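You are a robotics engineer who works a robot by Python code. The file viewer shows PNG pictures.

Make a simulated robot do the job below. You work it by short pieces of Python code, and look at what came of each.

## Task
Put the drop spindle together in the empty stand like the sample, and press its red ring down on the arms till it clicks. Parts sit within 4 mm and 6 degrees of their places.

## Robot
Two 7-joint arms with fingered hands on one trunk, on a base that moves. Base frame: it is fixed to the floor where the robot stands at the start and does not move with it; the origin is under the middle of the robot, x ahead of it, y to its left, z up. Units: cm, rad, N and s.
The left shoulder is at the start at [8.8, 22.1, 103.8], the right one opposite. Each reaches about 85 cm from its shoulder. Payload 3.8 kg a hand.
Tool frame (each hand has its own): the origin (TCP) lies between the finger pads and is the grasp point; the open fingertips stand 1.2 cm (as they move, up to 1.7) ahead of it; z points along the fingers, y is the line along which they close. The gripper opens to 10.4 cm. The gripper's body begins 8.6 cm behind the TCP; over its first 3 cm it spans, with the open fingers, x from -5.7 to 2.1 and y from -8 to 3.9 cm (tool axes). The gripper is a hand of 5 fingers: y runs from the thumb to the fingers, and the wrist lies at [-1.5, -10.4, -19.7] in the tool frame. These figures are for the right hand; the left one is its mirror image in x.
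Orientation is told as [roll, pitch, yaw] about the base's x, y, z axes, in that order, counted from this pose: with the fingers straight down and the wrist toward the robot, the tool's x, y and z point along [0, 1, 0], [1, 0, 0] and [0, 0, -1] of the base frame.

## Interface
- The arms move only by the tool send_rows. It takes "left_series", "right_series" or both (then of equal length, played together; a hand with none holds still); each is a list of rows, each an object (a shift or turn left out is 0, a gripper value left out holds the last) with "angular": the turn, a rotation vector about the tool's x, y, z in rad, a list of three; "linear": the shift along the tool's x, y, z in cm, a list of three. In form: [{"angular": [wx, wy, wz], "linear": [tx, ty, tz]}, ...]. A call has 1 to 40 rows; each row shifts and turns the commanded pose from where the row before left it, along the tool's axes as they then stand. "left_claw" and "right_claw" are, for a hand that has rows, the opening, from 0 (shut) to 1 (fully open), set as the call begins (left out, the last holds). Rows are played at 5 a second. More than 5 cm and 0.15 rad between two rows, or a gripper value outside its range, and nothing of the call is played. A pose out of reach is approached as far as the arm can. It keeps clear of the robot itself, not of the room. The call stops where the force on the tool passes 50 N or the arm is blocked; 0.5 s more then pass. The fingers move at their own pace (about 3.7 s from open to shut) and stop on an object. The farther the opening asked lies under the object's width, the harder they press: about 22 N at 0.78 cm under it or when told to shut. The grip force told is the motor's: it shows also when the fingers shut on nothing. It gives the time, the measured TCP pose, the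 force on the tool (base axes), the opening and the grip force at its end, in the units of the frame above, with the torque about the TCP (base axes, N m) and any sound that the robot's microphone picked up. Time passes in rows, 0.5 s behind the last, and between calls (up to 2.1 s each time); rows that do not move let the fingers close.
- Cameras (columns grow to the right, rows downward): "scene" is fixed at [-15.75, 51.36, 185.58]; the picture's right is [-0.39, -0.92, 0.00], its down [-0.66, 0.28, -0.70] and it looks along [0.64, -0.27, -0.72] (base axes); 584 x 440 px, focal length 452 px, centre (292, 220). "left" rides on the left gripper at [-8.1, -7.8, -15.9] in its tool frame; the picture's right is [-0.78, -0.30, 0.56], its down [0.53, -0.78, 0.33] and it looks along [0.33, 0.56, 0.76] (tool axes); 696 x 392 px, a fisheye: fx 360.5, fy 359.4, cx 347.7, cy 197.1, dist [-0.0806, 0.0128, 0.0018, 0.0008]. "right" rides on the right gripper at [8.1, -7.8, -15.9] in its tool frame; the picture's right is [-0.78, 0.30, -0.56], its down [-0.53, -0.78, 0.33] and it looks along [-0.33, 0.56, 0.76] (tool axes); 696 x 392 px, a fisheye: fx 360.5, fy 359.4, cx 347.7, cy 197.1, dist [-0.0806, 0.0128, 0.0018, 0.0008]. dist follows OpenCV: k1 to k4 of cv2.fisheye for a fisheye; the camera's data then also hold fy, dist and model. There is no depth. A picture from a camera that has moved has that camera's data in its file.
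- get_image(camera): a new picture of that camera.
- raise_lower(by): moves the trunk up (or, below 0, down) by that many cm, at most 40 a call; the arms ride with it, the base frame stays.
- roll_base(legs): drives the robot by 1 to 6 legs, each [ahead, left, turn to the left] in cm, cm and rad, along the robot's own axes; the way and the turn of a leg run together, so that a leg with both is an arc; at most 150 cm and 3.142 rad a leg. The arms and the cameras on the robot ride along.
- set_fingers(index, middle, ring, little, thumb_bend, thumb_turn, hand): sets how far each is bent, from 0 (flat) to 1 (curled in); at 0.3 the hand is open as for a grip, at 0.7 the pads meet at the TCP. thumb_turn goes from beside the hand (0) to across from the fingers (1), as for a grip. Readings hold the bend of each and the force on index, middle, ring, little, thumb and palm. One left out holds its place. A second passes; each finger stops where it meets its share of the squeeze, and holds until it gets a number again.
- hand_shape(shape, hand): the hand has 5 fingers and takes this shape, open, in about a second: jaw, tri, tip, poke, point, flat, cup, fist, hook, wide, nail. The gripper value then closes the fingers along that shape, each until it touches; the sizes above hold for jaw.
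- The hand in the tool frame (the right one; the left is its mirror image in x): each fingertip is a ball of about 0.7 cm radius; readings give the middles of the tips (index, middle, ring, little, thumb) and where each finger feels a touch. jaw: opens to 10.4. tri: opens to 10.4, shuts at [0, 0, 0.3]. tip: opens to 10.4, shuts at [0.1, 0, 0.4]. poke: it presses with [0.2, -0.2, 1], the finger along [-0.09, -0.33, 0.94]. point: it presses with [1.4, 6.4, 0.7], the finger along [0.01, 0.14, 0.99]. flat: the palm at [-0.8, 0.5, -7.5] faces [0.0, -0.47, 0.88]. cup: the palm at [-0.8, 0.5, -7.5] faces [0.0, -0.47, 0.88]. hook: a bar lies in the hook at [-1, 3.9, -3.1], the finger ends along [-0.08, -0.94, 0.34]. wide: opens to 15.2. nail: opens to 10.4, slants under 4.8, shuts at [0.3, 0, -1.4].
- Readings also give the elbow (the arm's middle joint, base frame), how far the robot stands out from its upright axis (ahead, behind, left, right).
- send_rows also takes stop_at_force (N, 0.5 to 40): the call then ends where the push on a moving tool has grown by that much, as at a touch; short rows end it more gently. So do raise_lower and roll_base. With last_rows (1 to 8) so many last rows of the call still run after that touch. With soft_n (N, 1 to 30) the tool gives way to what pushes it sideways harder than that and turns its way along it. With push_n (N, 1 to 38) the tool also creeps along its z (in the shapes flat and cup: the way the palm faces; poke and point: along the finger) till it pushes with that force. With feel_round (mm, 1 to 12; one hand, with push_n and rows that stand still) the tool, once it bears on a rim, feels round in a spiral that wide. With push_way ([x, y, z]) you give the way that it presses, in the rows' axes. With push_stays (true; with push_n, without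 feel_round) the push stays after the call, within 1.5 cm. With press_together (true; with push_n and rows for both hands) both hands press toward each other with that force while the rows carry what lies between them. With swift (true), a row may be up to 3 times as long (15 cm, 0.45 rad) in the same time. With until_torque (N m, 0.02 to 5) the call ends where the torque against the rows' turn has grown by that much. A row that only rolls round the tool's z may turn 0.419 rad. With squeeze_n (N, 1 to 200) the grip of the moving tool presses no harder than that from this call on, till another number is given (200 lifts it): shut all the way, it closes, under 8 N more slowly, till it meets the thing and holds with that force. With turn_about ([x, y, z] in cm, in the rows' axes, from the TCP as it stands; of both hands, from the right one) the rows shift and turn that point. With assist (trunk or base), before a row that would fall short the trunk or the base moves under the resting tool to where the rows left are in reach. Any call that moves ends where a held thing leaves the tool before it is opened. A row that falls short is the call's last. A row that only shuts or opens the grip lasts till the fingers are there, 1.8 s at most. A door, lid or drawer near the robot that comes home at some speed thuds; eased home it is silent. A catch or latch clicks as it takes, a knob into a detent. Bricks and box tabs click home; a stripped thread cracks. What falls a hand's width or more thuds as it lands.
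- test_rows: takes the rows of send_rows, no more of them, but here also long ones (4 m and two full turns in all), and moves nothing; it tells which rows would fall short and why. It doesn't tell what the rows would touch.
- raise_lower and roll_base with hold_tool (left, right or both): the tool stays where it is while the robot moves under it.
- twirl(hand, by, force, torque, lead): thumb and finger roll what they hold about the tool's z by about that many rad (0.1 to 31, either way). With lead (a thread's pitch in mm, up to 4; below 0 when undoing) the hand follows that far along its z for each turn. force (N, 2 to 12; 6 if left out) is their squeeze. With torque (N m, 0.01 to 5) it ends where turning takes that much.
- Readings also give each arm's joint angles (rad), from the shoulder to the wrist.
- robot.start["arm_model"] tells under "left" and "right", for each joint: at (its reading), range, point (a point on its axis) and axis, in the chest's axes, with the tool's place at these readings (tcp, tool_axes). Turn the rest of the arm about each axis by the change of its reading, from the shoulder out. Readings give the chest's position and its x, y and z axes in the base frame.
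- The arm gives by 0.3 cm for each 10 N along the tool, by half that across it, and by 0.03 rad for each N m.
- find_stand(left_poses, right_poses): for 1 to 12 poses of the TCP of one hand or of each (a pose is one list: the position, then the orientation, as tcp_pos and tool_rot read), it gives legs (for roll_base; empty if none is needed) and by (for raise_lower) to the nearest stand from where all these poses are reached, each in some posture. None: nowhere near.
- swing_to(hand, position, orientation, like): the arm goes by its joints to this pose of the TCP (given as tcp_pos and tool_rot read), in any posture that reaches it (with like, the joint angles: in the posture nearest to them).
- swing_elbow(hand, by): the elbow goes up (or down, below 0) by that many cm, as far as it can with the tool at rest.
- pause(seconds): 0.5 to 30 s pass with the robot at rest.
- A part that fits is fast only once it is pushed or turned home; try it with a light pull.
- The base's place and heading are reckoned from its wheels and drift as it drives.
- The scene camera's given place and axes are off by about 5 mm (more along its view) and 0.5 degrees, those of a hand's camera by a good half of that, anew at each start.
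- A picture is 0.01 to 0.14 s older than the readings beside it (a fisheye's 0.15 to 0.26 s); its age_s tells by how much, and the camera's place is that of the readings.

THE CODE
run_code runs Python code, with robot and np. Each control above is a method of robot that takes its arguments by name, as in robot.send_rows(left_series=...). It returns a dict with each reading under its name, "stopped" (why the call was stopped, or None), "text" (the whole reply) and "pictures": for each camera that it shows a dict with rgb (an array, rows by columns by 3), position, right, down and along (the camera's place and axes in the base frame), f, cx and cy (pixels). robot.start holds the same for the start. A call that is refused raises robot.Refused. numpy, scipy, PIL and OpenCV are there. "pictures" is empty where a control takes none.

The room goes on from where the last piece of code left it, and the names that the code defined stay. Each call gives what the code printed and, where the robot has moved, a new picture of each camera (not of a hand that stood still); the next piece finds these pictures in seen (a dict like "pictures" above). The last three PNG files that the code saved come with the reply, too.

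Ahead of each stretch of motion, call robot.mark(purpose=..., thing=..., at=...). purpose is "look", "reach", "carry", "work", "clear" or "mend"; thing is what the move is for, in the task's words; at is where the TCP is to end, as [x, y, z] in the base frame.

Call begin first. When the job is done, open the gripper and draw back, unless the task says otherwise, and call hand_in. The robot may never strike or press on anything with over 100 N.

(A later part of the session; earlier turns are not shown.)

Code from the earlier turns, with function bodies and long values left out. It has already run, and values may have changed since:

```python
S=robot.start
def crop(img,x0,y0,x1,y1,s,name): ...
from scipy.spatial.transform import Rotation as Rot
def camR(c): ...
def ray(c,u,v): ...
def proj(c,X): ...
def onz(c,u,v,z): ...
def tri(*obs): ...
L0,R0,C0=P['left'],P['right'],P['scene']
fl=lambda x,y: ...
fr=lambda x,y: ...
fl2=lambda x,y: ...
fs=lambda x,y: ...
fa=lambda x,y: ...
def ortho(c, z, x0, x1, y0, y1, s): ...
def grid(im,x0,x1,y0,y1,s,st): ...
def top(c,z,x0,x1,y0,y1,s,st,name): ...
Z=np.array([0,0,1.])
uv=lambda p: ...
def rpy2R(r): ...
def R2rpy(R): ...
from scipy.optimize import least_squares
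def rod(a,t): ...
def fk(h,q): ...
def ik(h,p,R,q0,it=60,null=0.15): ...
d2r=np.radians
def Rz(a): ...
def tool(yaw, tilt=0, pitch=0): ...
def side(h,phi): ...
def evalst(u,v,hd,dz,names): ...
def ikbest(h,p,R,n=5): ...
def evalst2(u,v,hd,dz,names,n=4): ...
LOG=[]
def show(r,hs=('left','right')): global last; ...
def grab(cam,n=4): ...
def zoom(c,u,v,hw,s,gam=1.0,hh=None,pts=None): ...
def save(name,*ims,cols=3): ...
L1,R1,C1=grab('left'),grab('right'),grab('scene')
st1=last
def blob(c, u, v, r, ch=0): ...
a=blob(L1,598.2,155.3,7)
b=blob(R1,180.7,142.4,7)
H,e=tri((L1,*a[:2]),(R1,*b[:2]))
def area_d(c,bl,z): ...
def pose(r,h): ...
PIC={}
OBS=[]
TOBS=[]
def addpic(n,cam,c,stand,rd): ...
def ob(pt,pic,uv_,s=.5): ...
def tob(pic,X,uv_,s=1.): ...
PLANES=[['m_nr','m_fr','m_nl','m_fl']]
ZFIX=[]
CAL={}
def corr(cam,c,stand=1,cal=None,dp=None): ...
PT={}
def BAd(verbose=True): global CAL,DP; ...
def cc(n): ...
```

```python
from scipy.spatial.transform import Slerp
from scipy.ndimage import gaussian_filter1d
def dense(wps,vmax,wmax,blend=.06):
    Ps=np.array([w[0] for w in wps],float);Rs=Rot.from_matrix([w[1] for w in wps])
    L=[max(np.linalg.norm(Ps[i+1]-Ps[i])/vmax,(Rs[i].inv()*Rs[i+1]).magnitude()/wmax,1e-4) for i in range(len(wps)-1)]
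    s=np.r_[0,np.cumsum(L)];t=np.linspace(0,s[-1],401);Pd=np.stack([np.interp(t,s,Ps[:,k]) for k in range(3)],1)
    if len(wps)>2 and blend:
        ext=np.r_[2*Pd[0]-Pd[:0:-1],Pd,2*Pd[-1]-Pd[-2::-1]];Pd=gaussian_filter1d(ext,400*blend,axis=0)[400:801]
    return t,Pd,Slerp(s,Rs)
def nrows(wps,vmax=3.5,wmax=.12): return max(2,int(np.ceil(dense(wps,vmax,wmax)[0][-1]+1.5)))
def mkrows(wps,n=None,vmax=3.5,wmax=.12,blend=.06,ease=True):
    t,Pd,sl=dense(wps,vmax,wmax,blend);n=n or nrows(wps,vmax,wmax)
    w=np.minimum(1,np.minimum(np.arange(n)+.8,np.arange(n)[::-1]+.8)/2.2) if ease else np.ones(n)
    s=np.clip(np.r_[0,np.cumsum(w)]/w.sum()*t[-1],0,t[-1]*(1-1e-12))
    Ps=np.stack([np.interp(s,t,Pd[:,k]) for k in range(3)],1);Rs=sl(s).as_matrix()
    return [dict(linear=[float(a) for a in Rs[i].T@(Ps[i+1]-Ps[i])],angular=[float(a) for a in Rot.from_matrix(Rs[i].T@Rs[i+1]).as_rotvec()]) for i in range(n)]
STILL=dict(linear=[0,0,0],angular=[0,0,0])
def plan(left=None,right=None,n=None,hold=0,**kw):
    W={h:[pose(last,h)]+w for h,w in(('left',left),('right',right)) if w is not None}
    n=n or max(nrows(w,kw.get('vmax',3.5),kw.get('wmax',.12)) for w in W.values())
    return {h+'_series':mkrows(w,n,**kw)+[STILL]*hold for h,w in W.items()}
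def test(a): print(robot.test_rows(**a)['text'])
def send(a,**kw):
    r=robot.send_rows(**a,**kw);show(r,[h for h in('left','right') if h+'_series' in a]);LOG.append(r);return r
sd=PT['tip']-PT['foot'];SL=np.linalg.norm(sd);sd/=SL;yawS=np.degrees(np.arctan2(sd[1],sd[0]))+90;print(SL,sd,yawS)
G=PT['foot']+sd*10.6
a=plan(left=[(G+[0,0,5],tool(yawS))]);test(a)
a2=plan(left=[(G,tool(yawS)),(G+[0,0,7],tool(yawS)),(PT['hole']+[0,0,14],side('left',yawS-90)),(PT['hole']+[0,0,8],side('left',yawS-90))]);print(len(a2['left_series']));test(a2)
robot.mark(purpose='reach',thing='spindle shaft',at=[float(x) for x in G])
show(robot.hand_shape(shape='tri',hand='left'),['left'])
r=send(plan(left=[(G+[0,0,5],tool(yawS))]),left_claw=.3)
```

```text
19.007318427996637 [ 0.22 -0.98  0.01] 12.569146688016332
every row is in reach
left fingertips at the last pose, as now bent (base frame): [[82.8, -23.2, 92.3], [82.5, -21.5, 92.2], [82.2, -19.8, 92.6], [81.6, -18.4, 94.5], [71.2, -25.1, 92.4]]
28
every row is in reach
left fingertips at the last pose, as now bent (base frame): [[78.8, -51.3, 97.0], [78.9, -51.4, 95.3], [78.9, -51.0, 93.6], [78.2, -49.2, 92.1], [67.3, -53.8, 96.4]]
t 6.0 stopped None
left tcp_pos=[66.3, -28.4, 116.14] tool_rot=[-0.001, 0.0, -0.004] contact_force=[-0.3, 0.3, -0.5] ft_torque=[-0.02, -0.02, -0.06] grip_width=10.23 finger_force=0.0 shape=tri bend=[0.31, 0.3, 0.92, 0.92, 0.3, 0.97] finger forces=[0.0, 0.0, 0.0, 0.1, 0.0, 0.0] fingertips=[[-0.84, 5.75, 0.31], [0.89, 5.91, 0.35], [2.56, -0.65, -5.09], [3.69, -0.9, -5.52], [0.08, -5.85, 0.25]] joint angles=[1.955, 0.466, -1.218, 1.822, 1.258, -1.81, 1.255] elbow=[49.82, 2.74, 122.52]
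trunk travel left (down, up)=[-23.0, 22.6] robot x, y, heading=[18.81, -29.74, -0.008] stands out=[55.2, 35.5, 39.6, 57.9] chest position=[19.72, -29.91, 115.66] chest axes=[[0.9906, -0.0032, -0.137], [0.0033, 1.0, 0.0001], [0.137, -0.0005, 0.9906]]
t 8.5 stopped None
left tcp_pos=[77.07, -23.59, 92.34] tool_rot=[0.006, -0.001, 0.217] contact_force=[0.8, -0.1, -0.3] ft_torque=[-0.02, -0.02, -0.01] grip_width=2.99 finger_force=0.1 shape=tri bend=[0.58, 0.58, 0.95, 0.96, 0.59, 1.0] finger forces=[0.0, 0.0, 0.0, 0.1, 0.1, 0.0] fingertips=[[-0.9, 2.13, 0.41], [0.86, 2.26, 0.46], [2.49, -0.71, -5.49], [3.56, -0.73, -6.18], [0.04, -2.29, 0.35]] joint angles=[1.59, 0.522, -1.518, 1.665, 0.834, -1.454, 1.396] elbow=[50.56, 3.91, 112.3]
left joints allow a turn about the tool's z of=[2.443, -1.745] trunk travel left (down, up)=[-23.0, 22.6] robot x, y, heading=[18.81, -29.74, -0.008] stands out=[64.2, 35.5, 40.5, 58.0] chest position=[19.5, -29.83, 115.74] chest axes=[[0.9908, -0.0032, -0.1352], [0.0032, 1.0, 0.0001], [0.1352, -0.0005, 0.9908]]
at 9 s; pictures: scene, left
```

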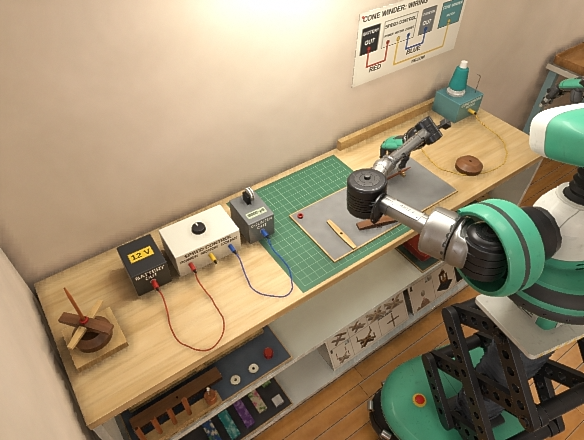

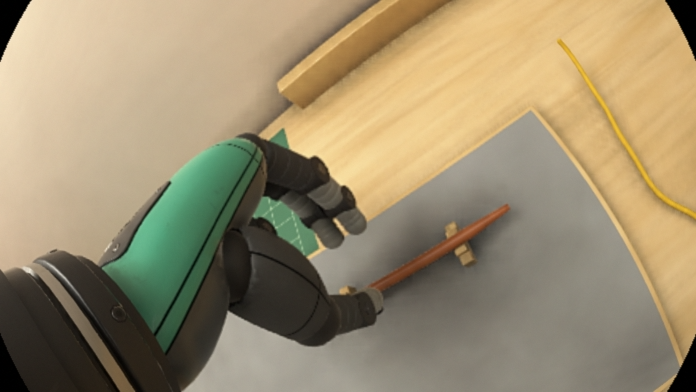

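```python
L2=grab('left');st2=last;addpic('L2','left',L2,1,st2);R2=grab('right')
c=corr('left',L2)
for n in('tip','m_fr','m_nr','cable'):print(n,proj(c,PT[n]))
p,R=pose(last,'left');ft=p+np.array(last['left_fingertips'])@R.T
print(proj(c,ft))
save('a.png',zoom(L2,507,208,12,14),zoom(L2,531,111,12,14),zoom(L2,560,41,12,14),zoom(c,343,228,28,6,.7,pts=ft),zoom(c,368,300,28,6,.7,pts=ft),zoom(L2,680,380,12,14))
save('b.png',zoom(corr('right',R2),62,32,50,10,hh=30,pts=ft))
```

```text
tip [[508.32 204.87]]
m_fr [[530.9  109.37]]
m_nr [[680.07 371.06]]
cable [[558.38  38.38]]
[[356.98 223.09]
 [333.22 236.75]
 [247.3  275.11]
 [222.09 282.02]
 [368.42 299.82]]
at 9 s; pictures: a.png, b.png
```

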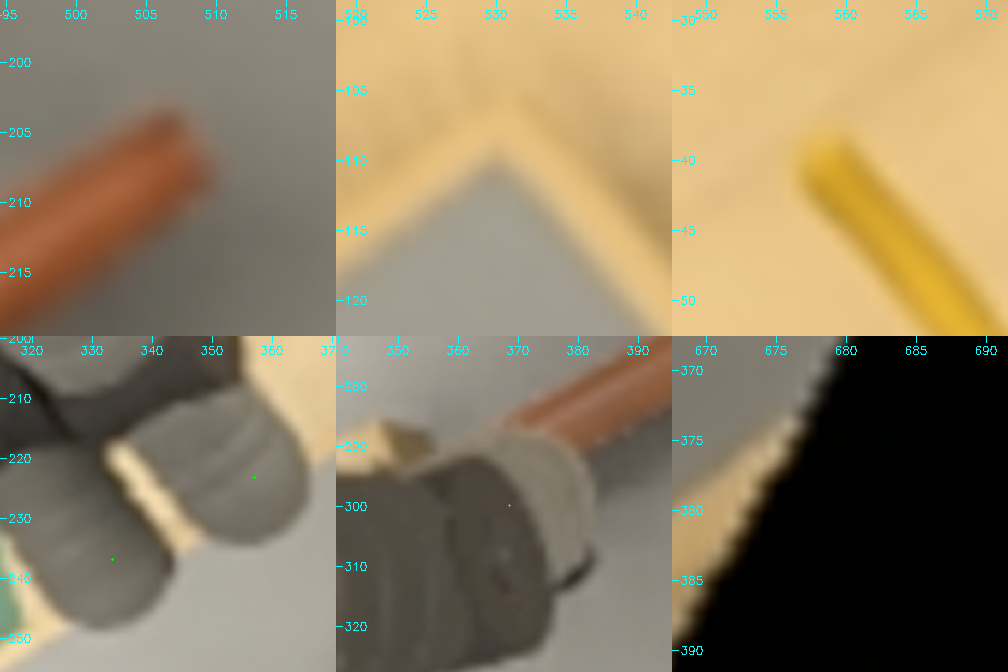

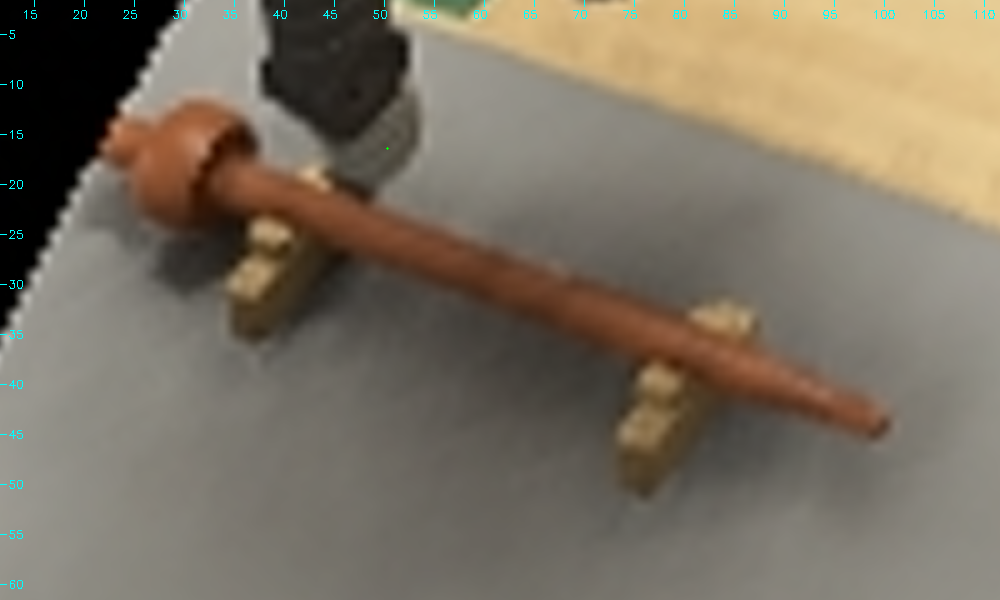

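```python
ob('tip','L2',(508.0,206.2));ob('m_fr','L2',(529.9,109.3));ob('cable','L2',(558,39),.7)
tob('L2',ft[0],(355.5,223.8));tob('L2',ft[1],(332.3,237.5))
addpic('R2','right',R2,1,st2);ob('tip','R2',(99.7,43.9));ob('hole','R2',blob(R2,180.3,143.4,7),.3);tob('R2',ft[4],(48.5,16.3),1.5)
PLANES.append(['foot','tip'])
BAd()
c=cc('L2');z=PT['tip'][2]
top(c,z,72,82,-34,-20,70,1,'a.png')
```

```text
cost 19.72212121301878 outliers []
left [ 0.1  -0.11  0.01] [0.12 0.08 0.04]
right [-0.23  0.23  0.11] [-0.18  0.22  0.08]
scene [ 0.06  0.19 -0.36] [-0.23  0.09 -0.16]
b [ 0.29 -0.18  0.  ] [-0.   -0.03  0.13]
cable [ 88.19 -40.76  88.81] [0.18 0.08 0.22]
dh [61.06 -9.13 87.61] [0.11 0.13 0.2 ]
foot [ 74.63 -13.58  87.53] [0.13 0.13 0.2 ]
hole [ 73.13 -52.31  88.21] [0.11 0.06 0.2 ]
lh [61.34  3.03 86.58] [0.14 0.17 0.24]
m_fl [74.37 13.46 85.79] [0.15 0.21 0.19]
m_fr [ 85.63 -36.29  85.79] [0.13 0.06 0.19]
m_nl [53.69  8.87 85.8 ] [0.13 0.18 0.19]
m_nr [ 64.61 -40.9   85.79] [0.08 0.07 0.19]
tip [ 78.79 -32.09  87.54] [0.1  0.06 0.19]
at 9 s; pictures: a.png
```

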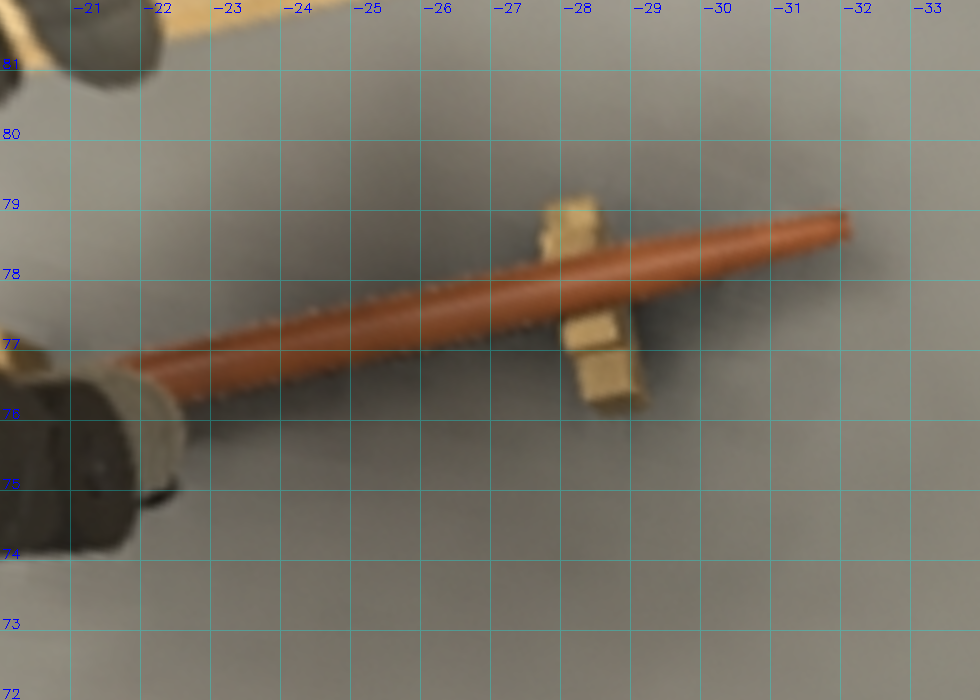

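```python
sd=PT['tip']-PT['foot'];SL=np.linalg.norm(sd);sd/=SL
G=PT['foot']+sd*10.4
r=send(plan(left=[(G+[0,0,.27],tool(yawS))],vmax=1.6),left_claw=.2)
r=send({'left_series':[STILL]*2},left_claw=0)
p,R=pose(r,'left');print('shaft in tool',R.T@(PT['foot']-p),R.T@(PT['tip']-p))
```

```text
t 9.9 stopped None
left tcp_pos=[76.72, -24.05, 87.82] tool_rot=[-0.001, 0.003, 0.226] contact_force=[-0.4, -0.3, 0.8] ft_torque=[-0.01, 0.02, 0.04] grip_width=2.07 finger_force=0.0 shape=tri bend=[0.62, 0.62, 0.95, 0.96, 0.62, 1.0] finger forces=[0.0, 0.0, 0.0, 0.1, 0.1, 0.0] fingertips=[[-0.86, 1.79, 0.44], [0.83, 1.86, 0.37], [2.49, -0.71, -5.49], [3.72, -0.96, -6.15], [-0.04, -1.92, 0.32]] joint angles=[1.511, 0.51, -1.55, 1.646, 0.759, -1.401, 1.443] elbow=[50.21, 3.59, 110.25]
left joints allow a turn about the tool's z of=[2.443, -1.745] trunk travel left (down, up)=[-23.0, 22.6] robot x, y, heading=[18.81, -29.74, -0.008] stands out=[63.6, 35.5, 40.1, 57.9] chest position=[19.51, -29.82, 115.74] chest axes=[[0.9908, -0.0032, -0.1353], [0.0033, 1.0, 0.0001], [0.1353, -0.0005, 0.9908]]
t 11.6 stopped None
left tcp_pos=[76.76, -24.08, 87.84] tool_rot=[-0.001, 0.003, 0.224] contact_force=[2.2, -0.7, -0.8] mean force=[0.81, 0.01, 0.23] ft_torque=[-0.01, -0.02, -0.08] grip_width=0.35 finger_force=21.8 shape=tri bend=[0.68, 0.69, 0.99, 1.0, 0.69, 1.0] finger forces=[10.9, 11.9, 0.1, 0.0, 21.2, 0.0] fingertips=[[-0.88, 0.77, 0.44], [1.39, 0.74, 0.35], [2.42, -0.69, -6.05], [3.59, -0.7, -6.68], [-0.02, -0.76, 0.17]] touch=[[-0.9, 0.41, 0.39], [1.41, 0.43, 0.29], None, None, [0.04, -0.41, 0.3]] joint angles=[1.513, 0.508, -1.548, 1.644, 0.759, -1.4, 1.442] elbow=[50.21, 3.59, 110.25]
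left joints allow a turn about the tool's z of=[2.443, -1.745] trunk travel left (down, up)=[-23.0, 22.6] robot x, y, heading=[18.82, -29.75, -0.008] stands out=[62.8, 35.5, 40.1, 58.0] chest position=[19.54, -29.84, 115.74] chest axes=[[0.9908, -0.0033, -0.1357], [0.0033, 1.0, 0.0002], [0.1357, -0.0006, 0.9908]]
shaft in tool [10.71  0.25  0.3 ] [-8.26  0.2   0.31]
at 12 s; pictures: scene, left
```

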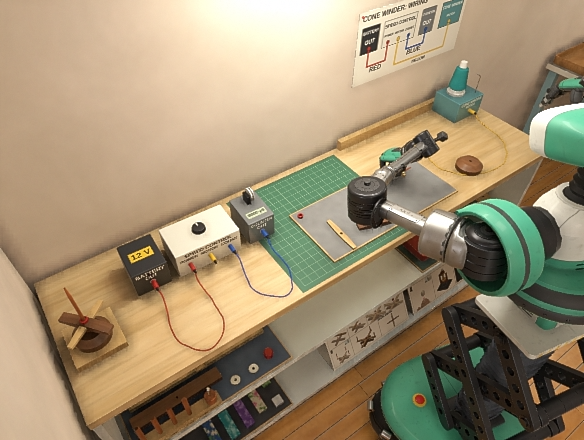

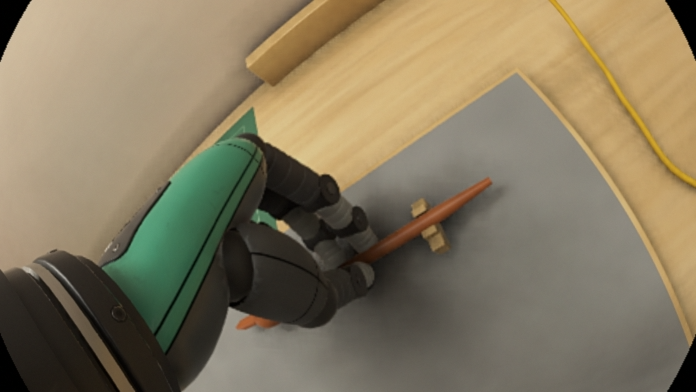

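```python
L3=grab('left');st3=last;addpic('L3','left',L3,1,st3)
def chest(r=None):
    r=r or last;return np.array(r['chest position']),Rot.from_matrix(np.array(r['chest axes']).T).as_matrix()
def sim(h,wps,null=.01,every=6):
    c,Rc=chest();t,Pd,sl=dense([pose(last,h)]+wps,3.5,.12);q=np.array(last[h+'_joint angles']);idx=np.linspace(0,400,41).astype(int)
    for k,i in enumerate(idx):
        q,e,m,pts=ik(h,Rc.T@(Pd[i]-c),Rc.T@sl(min(t[i],t[-1]*(1-1e-12))).as_matrix(),q,it=9,null=null);W=pts@Rc.T+c
        if k%every==0 and k or k==40: print('  ',k,q,'e%.3f m%.2f'%(e,m),'elbow',uv(W[3]),'wrist',uv(W[5]))
for ph in (-70,-90,-105,-120,-135):
    print(ph);w=[(G+[0,0,7],tool(yawS)),(PT['hole']+[0,0,16],side('left',yawS+ph)),(PT['hole']+[0,0,8],side('left',yawS+ph))]
    sim('left',w,every=20);t_=robot.test_rows(**plan(left=w));print(t_['text'].split('\n')[0])
print(t_.keys())
save('a.png',zoom(L3,490,181,12,14),zoom(L3,517,73,12,14),zoom(L3,250,322,24,14,hh=12))
```

```text
-70
   20 [ 1.36  0.46 -1.34  1.9   0.38 -1.22  2.13] e0.000 m0.62 elbow [ 49.04  -8.1  106.64] wrist [ 51.05 -40.64 111.27]
   40 [ 0.74 -0.02 -1.19  1.49 -0.88 -0.88  2.93] e0.000 m0.07 elbow [ 37.7  -19.6   91.88] wrist [ 43.59 -51.88  94.7 ]
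every row is in reach
-90
   20 [ 1.35  0.52 -1.28  1.85  0.61 -1.03  1.91] e0.000 m0.66 elbow [ 48.75  -6.36 106.79] wrist [ 54.48 -38.36 112.06]
   40 [ 0.6   0.01 -0.9   1.52 -0.42 -0.32  2.34] e0.000 m0.41 elbow [ 35.35 -17.83  89.97] wrist [ 49.69 -47.1   94.7 ]
every row is in reach
-105
   20 [ 1.36  0.54 -1.25  1.78  0.83 -0.93  1.68] e0.000 m0.73 elbow [ 48.72  -5.87 107.08] wrist [ 57.32 -37.18 112.61]
   40 [ 0.86  0.16 -1.07  1.41  0.45 -0.09  1.82] e0.000 m0.56 elbow [ 41.64 -15.02  94.16] wrist [ 55.14 -45.05  94.71]
every row is in reach
-120
   20 [ 1.37  0.53 -1.22  1.69  1.08 -0.89  1.41] e0.000 m0.83 elbow [ 48.86  -6.16 107.31] wrist [ 60.3  -36.49 113.12]
   40 [ 0.83  0.02 -0.82  1.18  1.89 -0.5   0.21] e0.000 m0.43 elbow [ 40.8  -18.44  94.04] wrist [ 60.95 -44.49  94.71]
every row is in reach
-135
   20 [ 1.37  0.49 -1.18  1.56  1.32 -0.92  1.13] e0.000 m0.89 elbow [ 49.11  -7.27 107.37] wrist [ 63.35 -36.31 113.6 ]
   40 [ 0.99 -0.13 -0.7   0.78  2.03 -0.92 -0.03] e0.000 m0.28 elbow [ 42.76 -23.08  98.1 ] wrist [ 66.69 -45.44  94.71]
every row is in reach
dict_keys(['stopped', 'text', 'every row is in reach', 'left fingertips at the last pose, as now bent (base frame)', 'pictures'])
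at 12 s; pictures: scene, a.png
```

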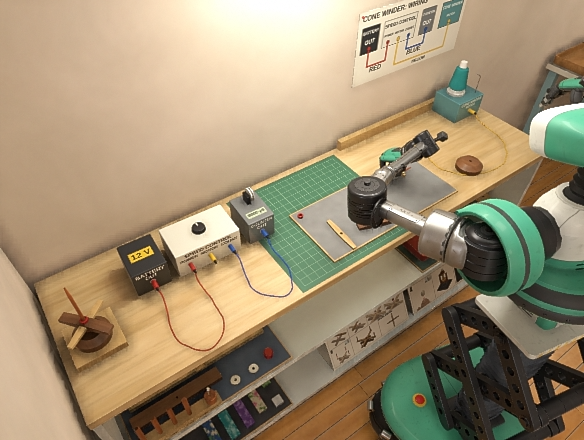

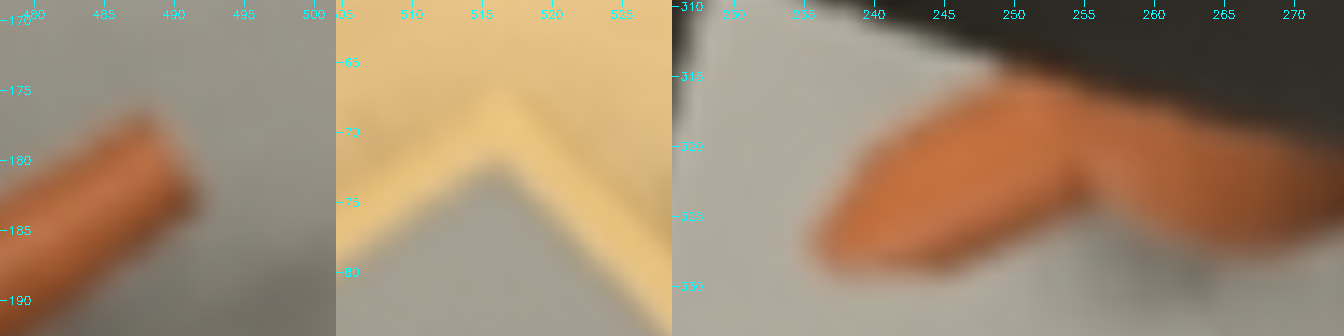

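```python
ob('m_fr','L3',(516,71.5))
p,R=pose(last,'left');RS=side('left',yawS-92)
tgt=PT['hole']-RS@[10.7,0,.3]
robot.mark(purpose='carry',thing='spindle shaft',at=[float(x) for x in tgt-[0,0,2.2]])
r=send(plan(left=[(p+[0,0,4],R),(p+[0,-2,8.5],R@rod([0,1,0],d2r(-8))),(tgt+[0,0,3],RS)],vmax=2.5,blend=.04))
```

```text
t 15.4 stopped None
left tcp_pos=[73.07, -51.84, 102.25] tool_rot=[-1.575, -0.002, 0.18] contact_force=[-0.2, 0.9, -0.3] ft_torque=[0.01, 0.01, -0.03] grip_width=0.21 finger_force=22.1 shape=tri bend=[0.7, 0.69, 1.0, 1.0, 0.69, 1.0] finger forces=[10.1, 11.4, 0.0, 0.0, 21.6, 0.0] fingertips=[[-0.75, 0.71, 0.39], [0.65, 0.82, 0.52], [2.46, -0.37, -6.56], [3.67, -0.53, -7.09], [0.11, -0.91, 0.2]] touch=[[-0.77, 0.36, 0.35], [0.73, 0.46, 0.42], None, None, [0.06, -0.42, 0.28]] joint angles=[0.833, 0.141, -1.045, 1.634, -0.278, -0.461, 2.482] elbow=[43.61, -6.15, 93.69]
left joints allow a turn about the tool's z of=[0.524, -2.618] trunk travel left (down, up)=[-23.0, 22.6] robot x, y, heading=[18.81, -29.74, -0.008] stands out=[58.9, 35.5, 33.5, 58.0] chest position=[19.5, -29.84, 115.74] chest axes=[[0.9908, -0.0032, -0.1352], [0.0032, 1.0, 0.0002], [0.1352, -0.0006, 0.9908]]
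at 15 s; pictures: scene, left
```

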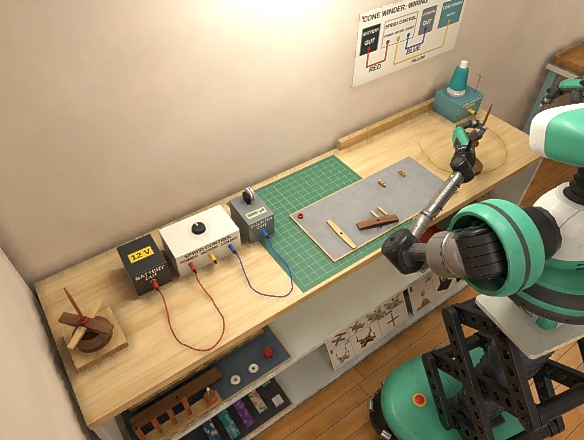

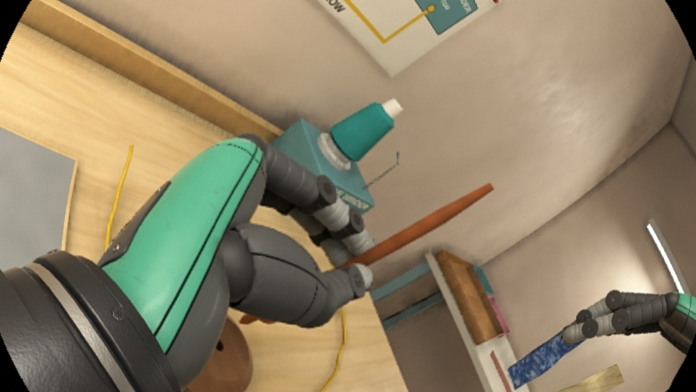

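```python
def tips(r,h): p,R=pose(r,h);return p+np.array(r[h+'_fingertips'])@R.T
L4,R4,C4=grab('left'),grab('right'),grab('scene');st4=last;addpic('L4','left',L4,1,st4);addpic('R4','right',R4,1,st4)
p,R=pose(last,'left');e=np.array([p+R@[10.7,0,.3],p+R@[-8.26,0,.3],PT['hole'],PT['m_fr'],PT['cable']])
cl,cr=corr('left',L4),corr('right',R4);ul,ur=proj(cl,e),proj(cr,e);print(ul,ur)
save('a.png',zoom(cr,180,150,150,3,pts=e))
save('b.png',zoom(cl,*ul[0],14,14,.7,pts=e),zoom(cl,*ul[1],14,14,pts=e),zoom(cl,*ul[2],14,14,.6,pts=e),zoom(cr,*ur[0],14,14,.7,pts=e),zoom(cr,*ur[1],14,14,pts=e),zoom(cr,*ur[2],14,14,.7,pts=e))
ft=tips(last,'right');print(proj(cl,ft))
save('c.png',zoom(cl,*ul[3],14,14,pts=e),zoom(cl,*ul[4],14,14,pts=e),zoom(cl,585,325,33,6,.7,pts=ft),zoom(cl,392,106,14,14),zoom(cr,419,12,14,14),zoom(cr,*proj(cr,p)[0],24,8,.7,pts=tips(last,'left')))
```

```text
[[235.44 329.88]
 [485.15 181.86]
 [212.07 343.12]
 [ 70.06 155.05]
 [126.84 141.39]] [[184.77 129.33]
 [241.     3.99]
 [180.58 143.78]
 [146.78  38.47]
 [181.51  29.56]]
[[567.51 336.05]
 [566.04 338.54]
 [571.51 338.2 ]
 [589.4  331.29]
 [612.5  459.13]]
at 15 s; pictures: a.png, b.png, c.png
```

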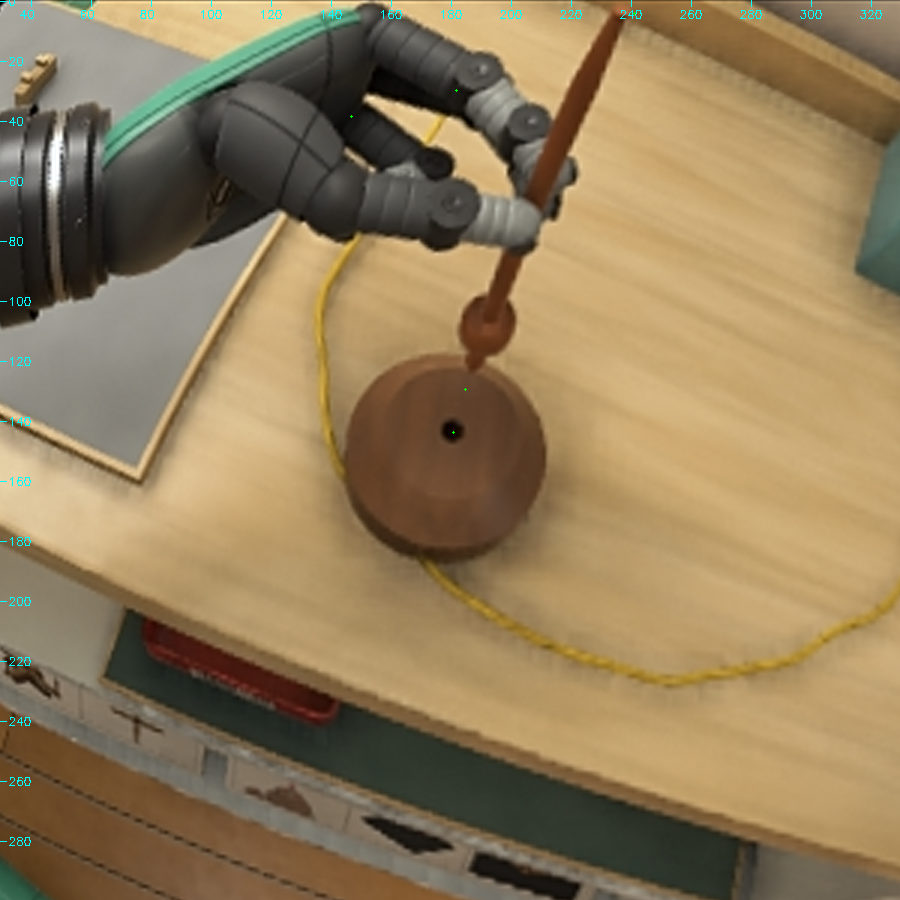

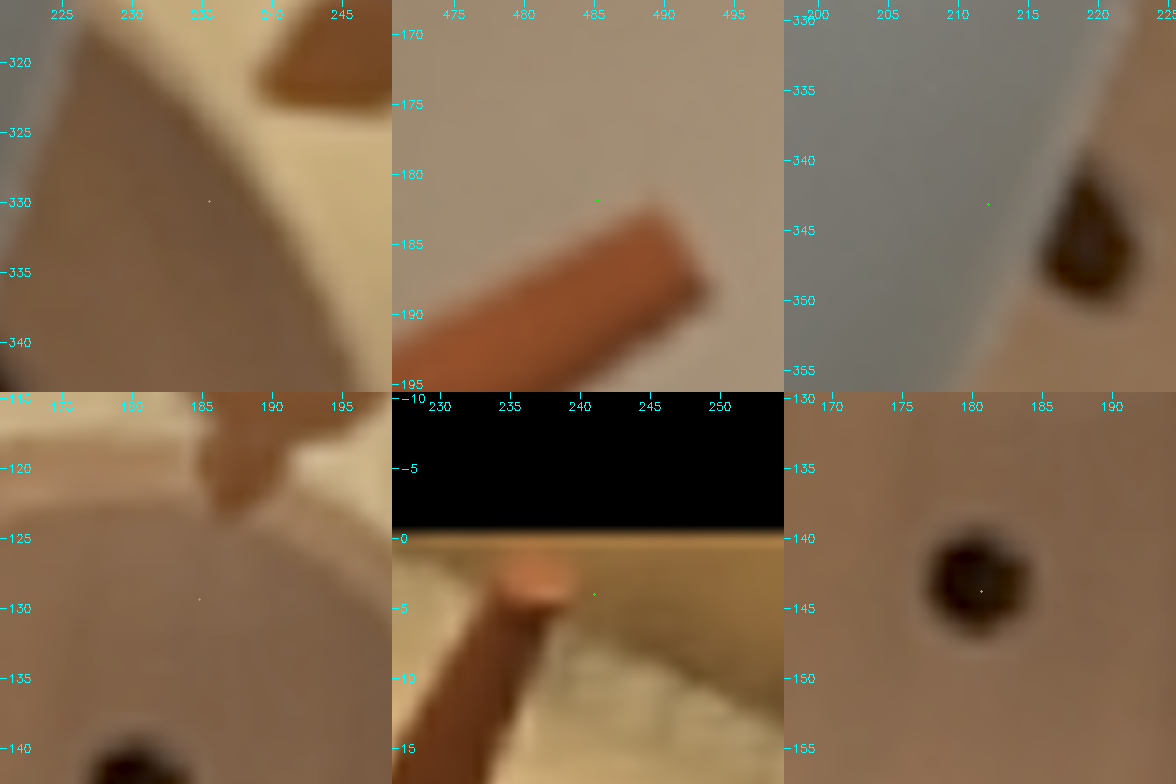

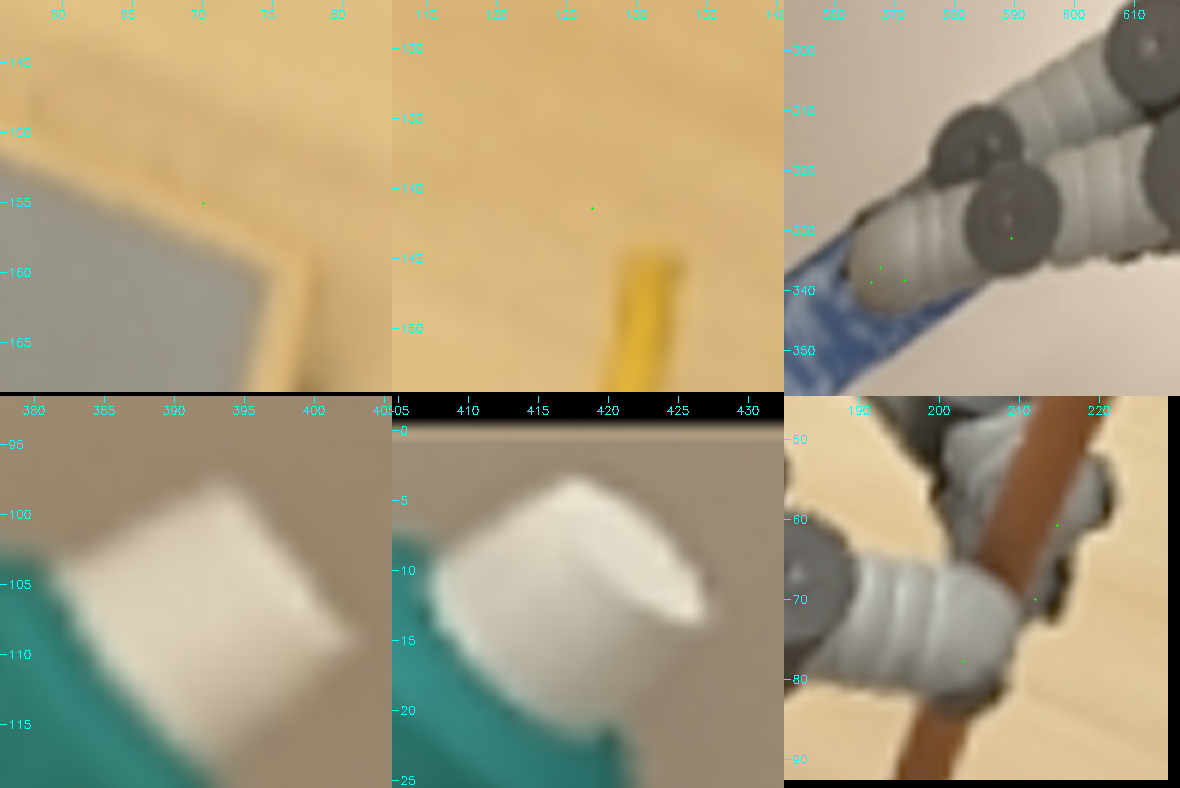

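```python
ob('m_fr','L4',(75.1,159.8));ob('cable','L4',(131,144.6),.7);ob('hole','L4',(218.2,344.6),.7);ob('hole','R4',blob(R4,180.3,143,7),.3)
ob('cone','L4',(398.3,103.6),.7);ob('cone','R4',(422,8.8));ob('foot4','L4',(239.5,321.5),.7);ob('foot4','R4',(187,122.6),.7);ob('tip4','L4',(491.3,185.3));ob('tip4','R4',(236.7,3.0))
tob('L4',tips(last,'right')[0],(569.6,336.3));tob('R4',tips(last,'left')[4],(201.7,73.8))
BAd()
for k,v in DP.items():print(k,v[:3],np.degrees(v[3:]))
p,R=pose(last,'left');print(R.T@(PT['foot4']-p),R.T@(PT['tip4']-p),np.linalg.norm(PT['tip4']-PT['foot4']))
for r_ in (S,st1,st2,st3,st4):
    c,Rc=chest(r_);pp,RR,_,_=fk('left',r_['left_joint angles']);p_,R_=pose(r_,'left');print('fk-read',c+Rc@pp-p_,np.degrees(Rot.from_matrix(Rc@RR@R_.T).as_rotvec()))
for n in PIC:
    if PIC[n][0]!='scene':
        p_,R_=pose(PIC[n][3],PIC[n][0]);print(n,R_.T@(PIC[n][1]['position']-p_),np.degrees(Rot.from_matrix(R_.T@camR(PIC[n][1])).as_rotvec()))
```

```text
cost 51.3934236779597 outliers [('L1', 'tool', array([-0.92,  2.39])), ('R1', 'tool', array([-0.94, -1.69])), ('L2', 'm_fr', array([ 1.01, -0.03])), ('L4', 'm_fr', array([-0.89, -1.57])), ('L4', 'cone', array([-0.36,  1.72])), ('L4', 'tool', array([-2.64, -0.85])), ('R4', 'tool', array([0.95, 3.54]))]
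left [ 0.1  -0.15 -0.24] [0.21 0.05 0.21]
right [-0.26  0.24  0.02] [-0.23  0.36  0.1 ]
scene [ 0.02  0.18 -0.66] [-0.17  0.13 -0.09]
b [ 0.35 -0.17  0.01] [ 0.   -0.04  0.11]
cable [ 88.07 -40.93  88.99] [0.16 0.06 0.17]
cone [104.16 -67.62 106.77] [0.31 0.14 0.12]
dh [61.06 -9.25 87.75] [0.11 0.11 0.17]
foot [ 74.6  -13.72  87.71] [0.12 0.11 0.16]
foot4 [ 73.71 -52.04  92.  ] [0.09 0.09 0.14]
hole [ 72.95 -52.38  88.57] [0.06 0.05 0.11]
lh [61.41  2.94 86.63] [0.13 0.14 0.21]
m_fl [74.47 13.38 85.95] [0.13 0.18 0.15]
m_fr [ 85.53 -36.51  85.94] [0.11 0.04 0.14]
m_nl [53.72  8.78 85.94] [0.12 0.16 0.15]
m_nr [ 64.53 -40.99  85.94] [0.07 0.06 0.14]
tip [ 78.71 -32.23  87.71] [0.08 0.05 0.16]
tip4 [ 72.63 -51.92 110.76] [0.06 0.06 0.05]
L0 [-0.01  0.   -0.01] [0.01 0.02 0.01]
R0 [ 0.01 -0.    0.02] [ 0.   -0.04 -0.02]
C0 [-0.  0. -0.] [-0.  0. -0.]
L1 [ 0.   -0.   -0.01] [-0.04 -0.01 -0.  ]
R1 [-0.01  0.03 -0.02] [0.02 0.03 0.02]
L2 [-0.01 -0.03 -0.01] [-0.02  0.01 -0.01]
R2 [ 0.   -0.01 -0.  ] [-0.01 -0.   -0.01]
L3 [-0.    0.01 -0.  ] [0.01 0.   0.  ]
L4 [ 0.02  0.04 -0.01] [ 0.05 -0.    0.03]
R4 [-0.01 -0.01 -0.  ] [-0.02  0.01 -0.  ]
[10.26  0.57  0.26] [-8.51 -0.43  0.03] 18.792316662859538
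fk-read [0.02 0.11 0.02] [-0.03 -0.06  0.13]
fk-read [ 0.06 -0.1   0.17] [ 0.02 -0.08  0.03]
fk-read [-0.13  0.07  0.05] [0.03 0.04 0.04]
fk-read [-0.01  0.13  0.07] [-0.03 -0.02 -0.05]
fk-read [-0.12 -0.05 -0.01] [ 0.03 -0.04 -0.03]
L0 [ -8.    -7.89 -15.93] [ -38.49  -38.55 -143.81]
R0 [  7.98  -7.94 -16.  ] [-38.66  38.36 143.62]
L1 [ -8.04  -7.96 -15.92] [ -38.81  -38.44 -143.6 ]
R1 [  8.11  -7.8  -16.04] [-38.63  38.47 143.67]
L2 [ -7.94  -7.97 -15.94] [ -38.54  -38.43 -143.59]
R2 [  8.03  -7.67 -15.94] [-38.49  38.6  143.54]
L3 [ -7.88  -7.82 -15.82] [ -38.67  -38.4  -143.63]
L4 [ -8.    -7.93 -15.92] [ -38.66  -38.55 -143.58]
R4 [  8.03  -7.67 -15.95] [-38.47  38.59 143.53]
at 15 s; pictures: none, as the robot has not moved
```

```python
import inspect
SP,SR=.07,.0015;LENS=[('foot','tip',19.0,.1),('foot4','tip4',19.0,.1)]
def BAd(verbose=True,only=None):
    global CAL,DP
    pn=sorted({o[0] for o in OBS if sum(q[0]==o[0] for q in OBS)>1});pics=list(PIC)
    X0=np.array([tri(*[(PIC[o[1]][1],*o[2]) for o in OBS if o[0]==n])[0] for n in pn])
    sg=np.r_[[.2]*3,[.0035]*3,[.2]*3,[.0035]*3,[.4,.4,.8],[.006]*3,[.3,.3,.02,.001,.001,.004],np.tile([SP]*3+[SR]*3,len(pics))]
    def un(x):
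        y=x[:len(sg)]*sg;return dict(left=y[:6],right=y[6:12],scene=y[12:18],b=y[18:24]),dict(zip(pics,y[24:].reshape(-1,6))),dict(zip(pn,x[len(sg):].reshape(-1,3)))
    def f(x,lab=None):
        cal,dp,X=un(x);r=[]
        for n in pics:
            os_=[(X[o[0]],o[2],o[3],o[0]) for o in OBS if o[1]==n and o[0] in X]+[(o[0],o[2],o[3]*1.8,'tool') for o in TOBS if o[1]==n]
            if os_:
                c=corr(PIC[n][0],PIC[n][1],PIC[n][2],cal,dp[n])
                e=proj(c,[o[0] for o in os_])-np.array([o[1] for o in os_]);r.append((e/np.array([o[2] for o in os_])[:,None]).ravel())
                if lab is not None: lab+=[(n,o[3],q) for o,q in zip(os_,e) if np.linalg.norm(q)>1.8*o[2]]
        for pl in PLANES: z=np.array([X[n][2] for n in pl]);r.append((z-z.mean())/.03)
        for n,z,s in ZFIX: r.append([(X[n][2]-z)/s])
        for a_,b_,l,s in LENS: r.append([(np.linalg.norm(X[a_]-X[b_])-l)/s])
        return np.concatenate(r+[x[:len(sg)]])
    s=least_squares(f,np.r_[np.zeros(len(sg)),X0.ravel()],loss='soft_l1',f_scale=2);CAL,DP,X=un(s.x);PT.update(X);lab=[];f(s.x,lab)
    sd=np.sqrt(np.diag(np.linalg.inv(s.jac.T@s.jac)))[len(sg):].reshape(-1,3)
    if verbose:
        print('cost',s.cost,'outliers',lab)
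        for k,v in CAL.items():print(k,v[:3],np.degrees(v[3:]))
        for n,e in zip(pn,sd):
            if only is None or n in only: print(n,X[n],e)
BAd()
for k,v in DP.items():print(k,v[:3],np.degrees(v[3:]))
print(PT['foot4']-PT['hole'],PT['tip4']-PT['foot4'])
cs=corr('scene',C4,dp=DP['C0']);e=np.array([PT[n] for n in('tip4','foot4','hole','cone')]);print(proj(cs,e))
save('a.png',zoom(cs,475,120,30,8,hh=65,pts=e))
```

```text
cost 27.411732417430255 outliers [('L4', 'm_fr', array([-0.53, -0.92])), ('R4', 'tool', array([0.68, 3.37]))]
left [ 0.09 -0.17 -0.19] [ 0.1  -0.    0.17]
right [-0.17  0.24  0.02] [-0.18  0.28  0.01]
scene [ 0.04  0.18 -0.58] [-0.19  0.1  -0.13]
b [ 0.25 -0.16  0.  ] [ 0.   -0.02  0.08]
cable [ 88.04 -40.85  88.98] [0.18 0.07 0.19]
cone [104.46 -67.66 106.65] [0.35 0.17 0.15]
dh [61.03 -9.2  87.7 ] [0.12 0.11 0.18]
foot [ 74.59 -13.66  87.64] [0.13 0.1  0.17]
foot4 [ 73.85 -52.04  91.75] [0.09 0.08 0.11]
hole [ 73.05 -52.37  88.37] [0.08 0.06 0.14]
lh [61.34  2.99 86.63] [0.14 0.15 0.22]
m_fl [74.4  13.44 85.89] [0.15 0.19 0.16]
m_fr [ 85.55 -36.44  85.89] [0.13 0.06 0.16]
m_nl [53.66  8.84 85.89] [0.13 0.17 0.16]
m_nr [ 64.54 -40.98  85.89] [0.08 0.07 0.15]
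tip [ 78.72 -32.2   87.65] [0.1  0.06 0.17]
tip4 [ 72.74 -51.91 110.69] [0.09 0.07 0.08]
L0 [-0.01 -0.01  0.  ] [-0.02 -0.    0.03]
R0 [ 0.03 -0.    0.04] [ 0.02 -0.06 -0.03]
C0 [-0.01  0.   -0.  ] [-0.    0.01  0.  ]
L1 [ 0.01 -0.   -0.03] [-0.11 -0.02 -0.  ]
R1 [-0.01  0.06 -0.06] [0.02 0.04 0.  ]
L2 [-0.02 -0.06 -0.02] [-0.03  0.03 -0.03]
R2 [ 0.   -0.02 -0.01] [-0.02  0.01 -0.03]
L3 [-0.02  0.03 -0.02] [0.01 0.02 0.01]
L4 [0.04 0.12 0.  ] [ 0.21 -0.02  0.03]
R4 [-0.04 -0.03  0.01] [-0.06  0.01  0.02]
[0.8  0.33 3.38] [-1.11  0.13 18.94]
[[489.91 103.86]
 [470.26 151.24]
 [469.72 160.25]
 [463.42  61.39]]
at 15 s; pictures: a.png
```

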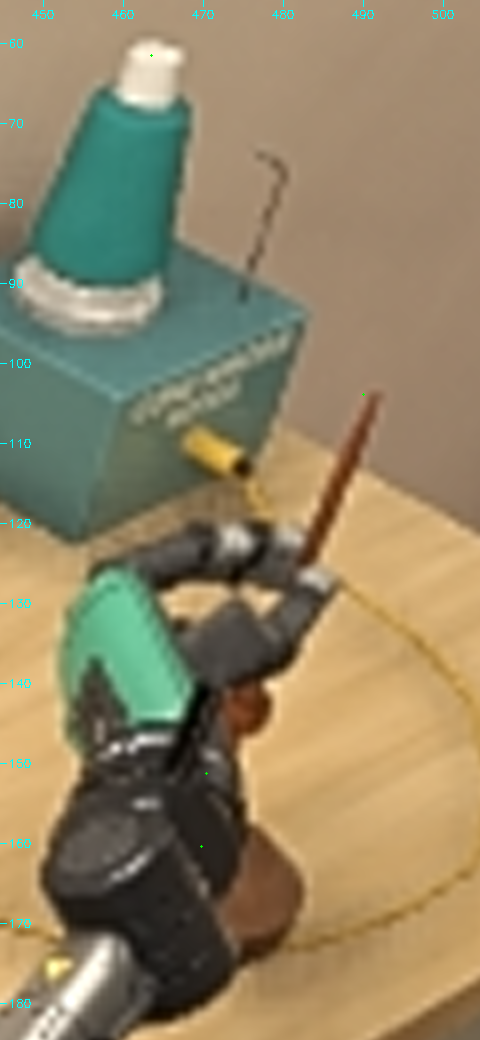

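```python
ob('tip4','C0',(491.5,103.8),.4);ob('cone','C0',(463.8,61.3),.5)
BAd(only=['hole','tip4','foot4','m_fr','tip'])
for k,v in DP.items():print(k,v[:3],np.degrees(v[3:]))
print(PT['foot4']-PT['hole'],PT['tip4']-PT['foot4'])
for n in('L4','R4','C0'):
    print(n,[(o[0],proj(cc(n),PT[o[0]])[0]-o[2]) for o in OBS if o[1]==n])
```

```text
cost 30.25392172323432 outliers [('C0', 'tip4', array([-0.78, -0.01])), ('L4', 'm_fr', array([-0.52, -0.87])), ('R4', 'tool', array([0.57, 3.26]))]
left [ 0.1  -0.17 -0.18] [ 0.12 -0.02  0.17]
right [-0.16  0.24  0.04] [-0.17  0.26  0.02]
scene [-0.09  0.13 -0.23] [-0.24  0.16 -0.25]
b [ 0.24 -0.16  0.  ] [ 0.   -0.02  0.09]
foot4 [ 73.85 -52.05  91.74] [0.09 0.08 0.11]
hole [ 73.07 -52.38  88.34] [0.08 0.06 0.13]
m_fr [ 85.57 -36.43  85.86] [0.12 0.06 0.15]
tip [ 78.73 -32.19  87.62] [0.09 0.06 0.16]
tip4 [ 72.73 -51.94 110.69] [0.09 0.07 0.08]
L0 [-0.01 -0.01  0.  ] [-0.02  0.    0.03]
R0 [ 0.03 -0.    0.04] [ 0.02 -0.06 -0.03]
C0 [-0.  0. -0.] [-0.01  0.02  0.  ]
L1 [ 0.01 -0.   -0.03] [-0.12 -0.02  0.  ]
R1 [-0.01  0.06 -0.06] [0.02 0.04 0.  ]
L2 [-0.02 -0.05 -0.02] [-0.03  0.02 -0.03]
R2 [ 0.   -0.02 -0.01] [-0.02  0.01 -0.03]
L3 [-0.02  0.03 -0.02] [0.02 0.02 0.01]
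L4 [0.03 0.11 0.01] [ 0.24 -0.03  0.03]
R4 [-0.04 -0.04  0.01] [-0.06  0.01  0.02]
[0.78 0.33 3.41] [-1.12  0.11 18.95]
L4 [('m_fr', array([-0.52, -0.87])), ('cable', array([ 0.18, -0.02])), ('hole', array([-0.11,  0.11])), ('cone', array([-0.43,  1.05])), ('foot4', array([-0.  , -0.24])), ('tip4', array([0.11, 0.14]))]
R4 [('hole', array([-0.01,  0.1 ])), ('cone', array([ 0.14, -0.61])), ('foot4', array([-0.12,  0.39])), ('tip4', array([ 0.07, -0.07]))]
C0 [('hole', array([ 0.1 , -0.08])), ('lh', array([-0.  , -0.05])), ('dh', array([0.17, 0.04])), ('m_nr', array([0.86, 0.21])), ('m_nl', array([-0.14,  0.35])), ('m_fl', array([-0.08, -0.3 ])), ('tip4', array([-0.78, -0.01])), ('cone', array([ 0.18, -0.08]))]
at 15 s; pictures: none, as the robot has not moved
```

```python
def align(a,b):
    a=a/np.linalg.norm(a);b=b/np.linalg.norm(b);v=np.cross(a,b);s=np.linalg.norm(v);return np.eye(3) if s<1e-9 else rod(v/s,np.arctan2(s,a@b))
def rel(h,dX,dR=np.eye(3),X=None):
    p,R=pose(last,h);X=p if X is None else X;return dR@(p-X)+X+np.array(dX,float),dR@R
dR=align(PT['tip4']-PT['foot4']-[0,.1,0],Z)
r=send(plan(left=[rel('left',PT['hole']+[0,0,.7]-PT['foot4'],dR,PT['foot4'])],vmax=1.))
L5,R5,C5=grab('left'),grab('right'),grab('scene');st5=last;addpic('L5','left',L5,1,st5);addpic('R5','right',R5,1,st5)
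e=np.array([PT['hole']+[0,0,.7],PT['hole']+[0,0,19.7],PT['hole'],PT['m_fr'],PT['cable'],PT['cone']])
cl,cr,cs=corr('left',L5),corr('right',R5),corr('scene',C5);ul,ur,us=proj(cl,e),proj(cr,e),proj(cs,e)
save('a.png',zoom(cl,*ul[0],14,14,.6,pts=e),zoom(cl,*ul[1],14,14,pts=e),zoom(cs,*us[1],14,14,pts=e),zoom(cr,*ur[0],14,14,.7,pts=e),zoom(cr,*ur[1],14,14,pts=e),zoom(cr,*ur[0],39,5,.7))
save('b.png',*[zoom(cl,*ul[i],14,14,pts=e) for i in(3,4,5)])
```

```text
t 16.7 stopped None
left tcp_pos=[72.84, -52.21, 99.16] tool_rot=[-1.562, 0.055, 0.182] contact_force=[0.0, -0.6, -0.2] ft_torque=[0.02, 0.02, -0.01] grip_width=0.37 finger_force=22.0 shape=tri bend=[0.69, 0.7, 1.0, 1.0, 0.69, 1.0] finger forces=[12.3, 10.2, 0.1, 0.1, 22.7, 0.0] fingertips=[[-0.74, 0.86, 0.39], [1.39, 0.71, 0.28], [2.46, -0.37, -6.56], [3.67, -0.53, -7.09], [-0.03, -0.84, 0.29]] touch=[[-0.83, 0.36, 0.42], [1.26, 0.33, 0.29], None, None, [0.07, -0.43, 0.23]] joint angles=[0.789, 0.127, -1.044, 1.604, -0.272, -0.452, 2.482] elbow=[42.6, -6.69, 92.99]
left joints allow a turn about the tool's z of=[0.524, -2.793] trunk travel left (down, up)=[-23.0, 22.6] robot x, y, heading=[18.81, -29.74, -0.008] stands out=[58.6, 35.5, 33.5, 58.0] chest position=[19.51, -29.83, 115.73] chest axes=[[0.9908, -0.0032, -0.1353], [0.0033, 1.0, 0.0001], [0.1353, -0.0006, 0.9908]]
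at 17 s; pictures: scene, left, a.png, b.png
```

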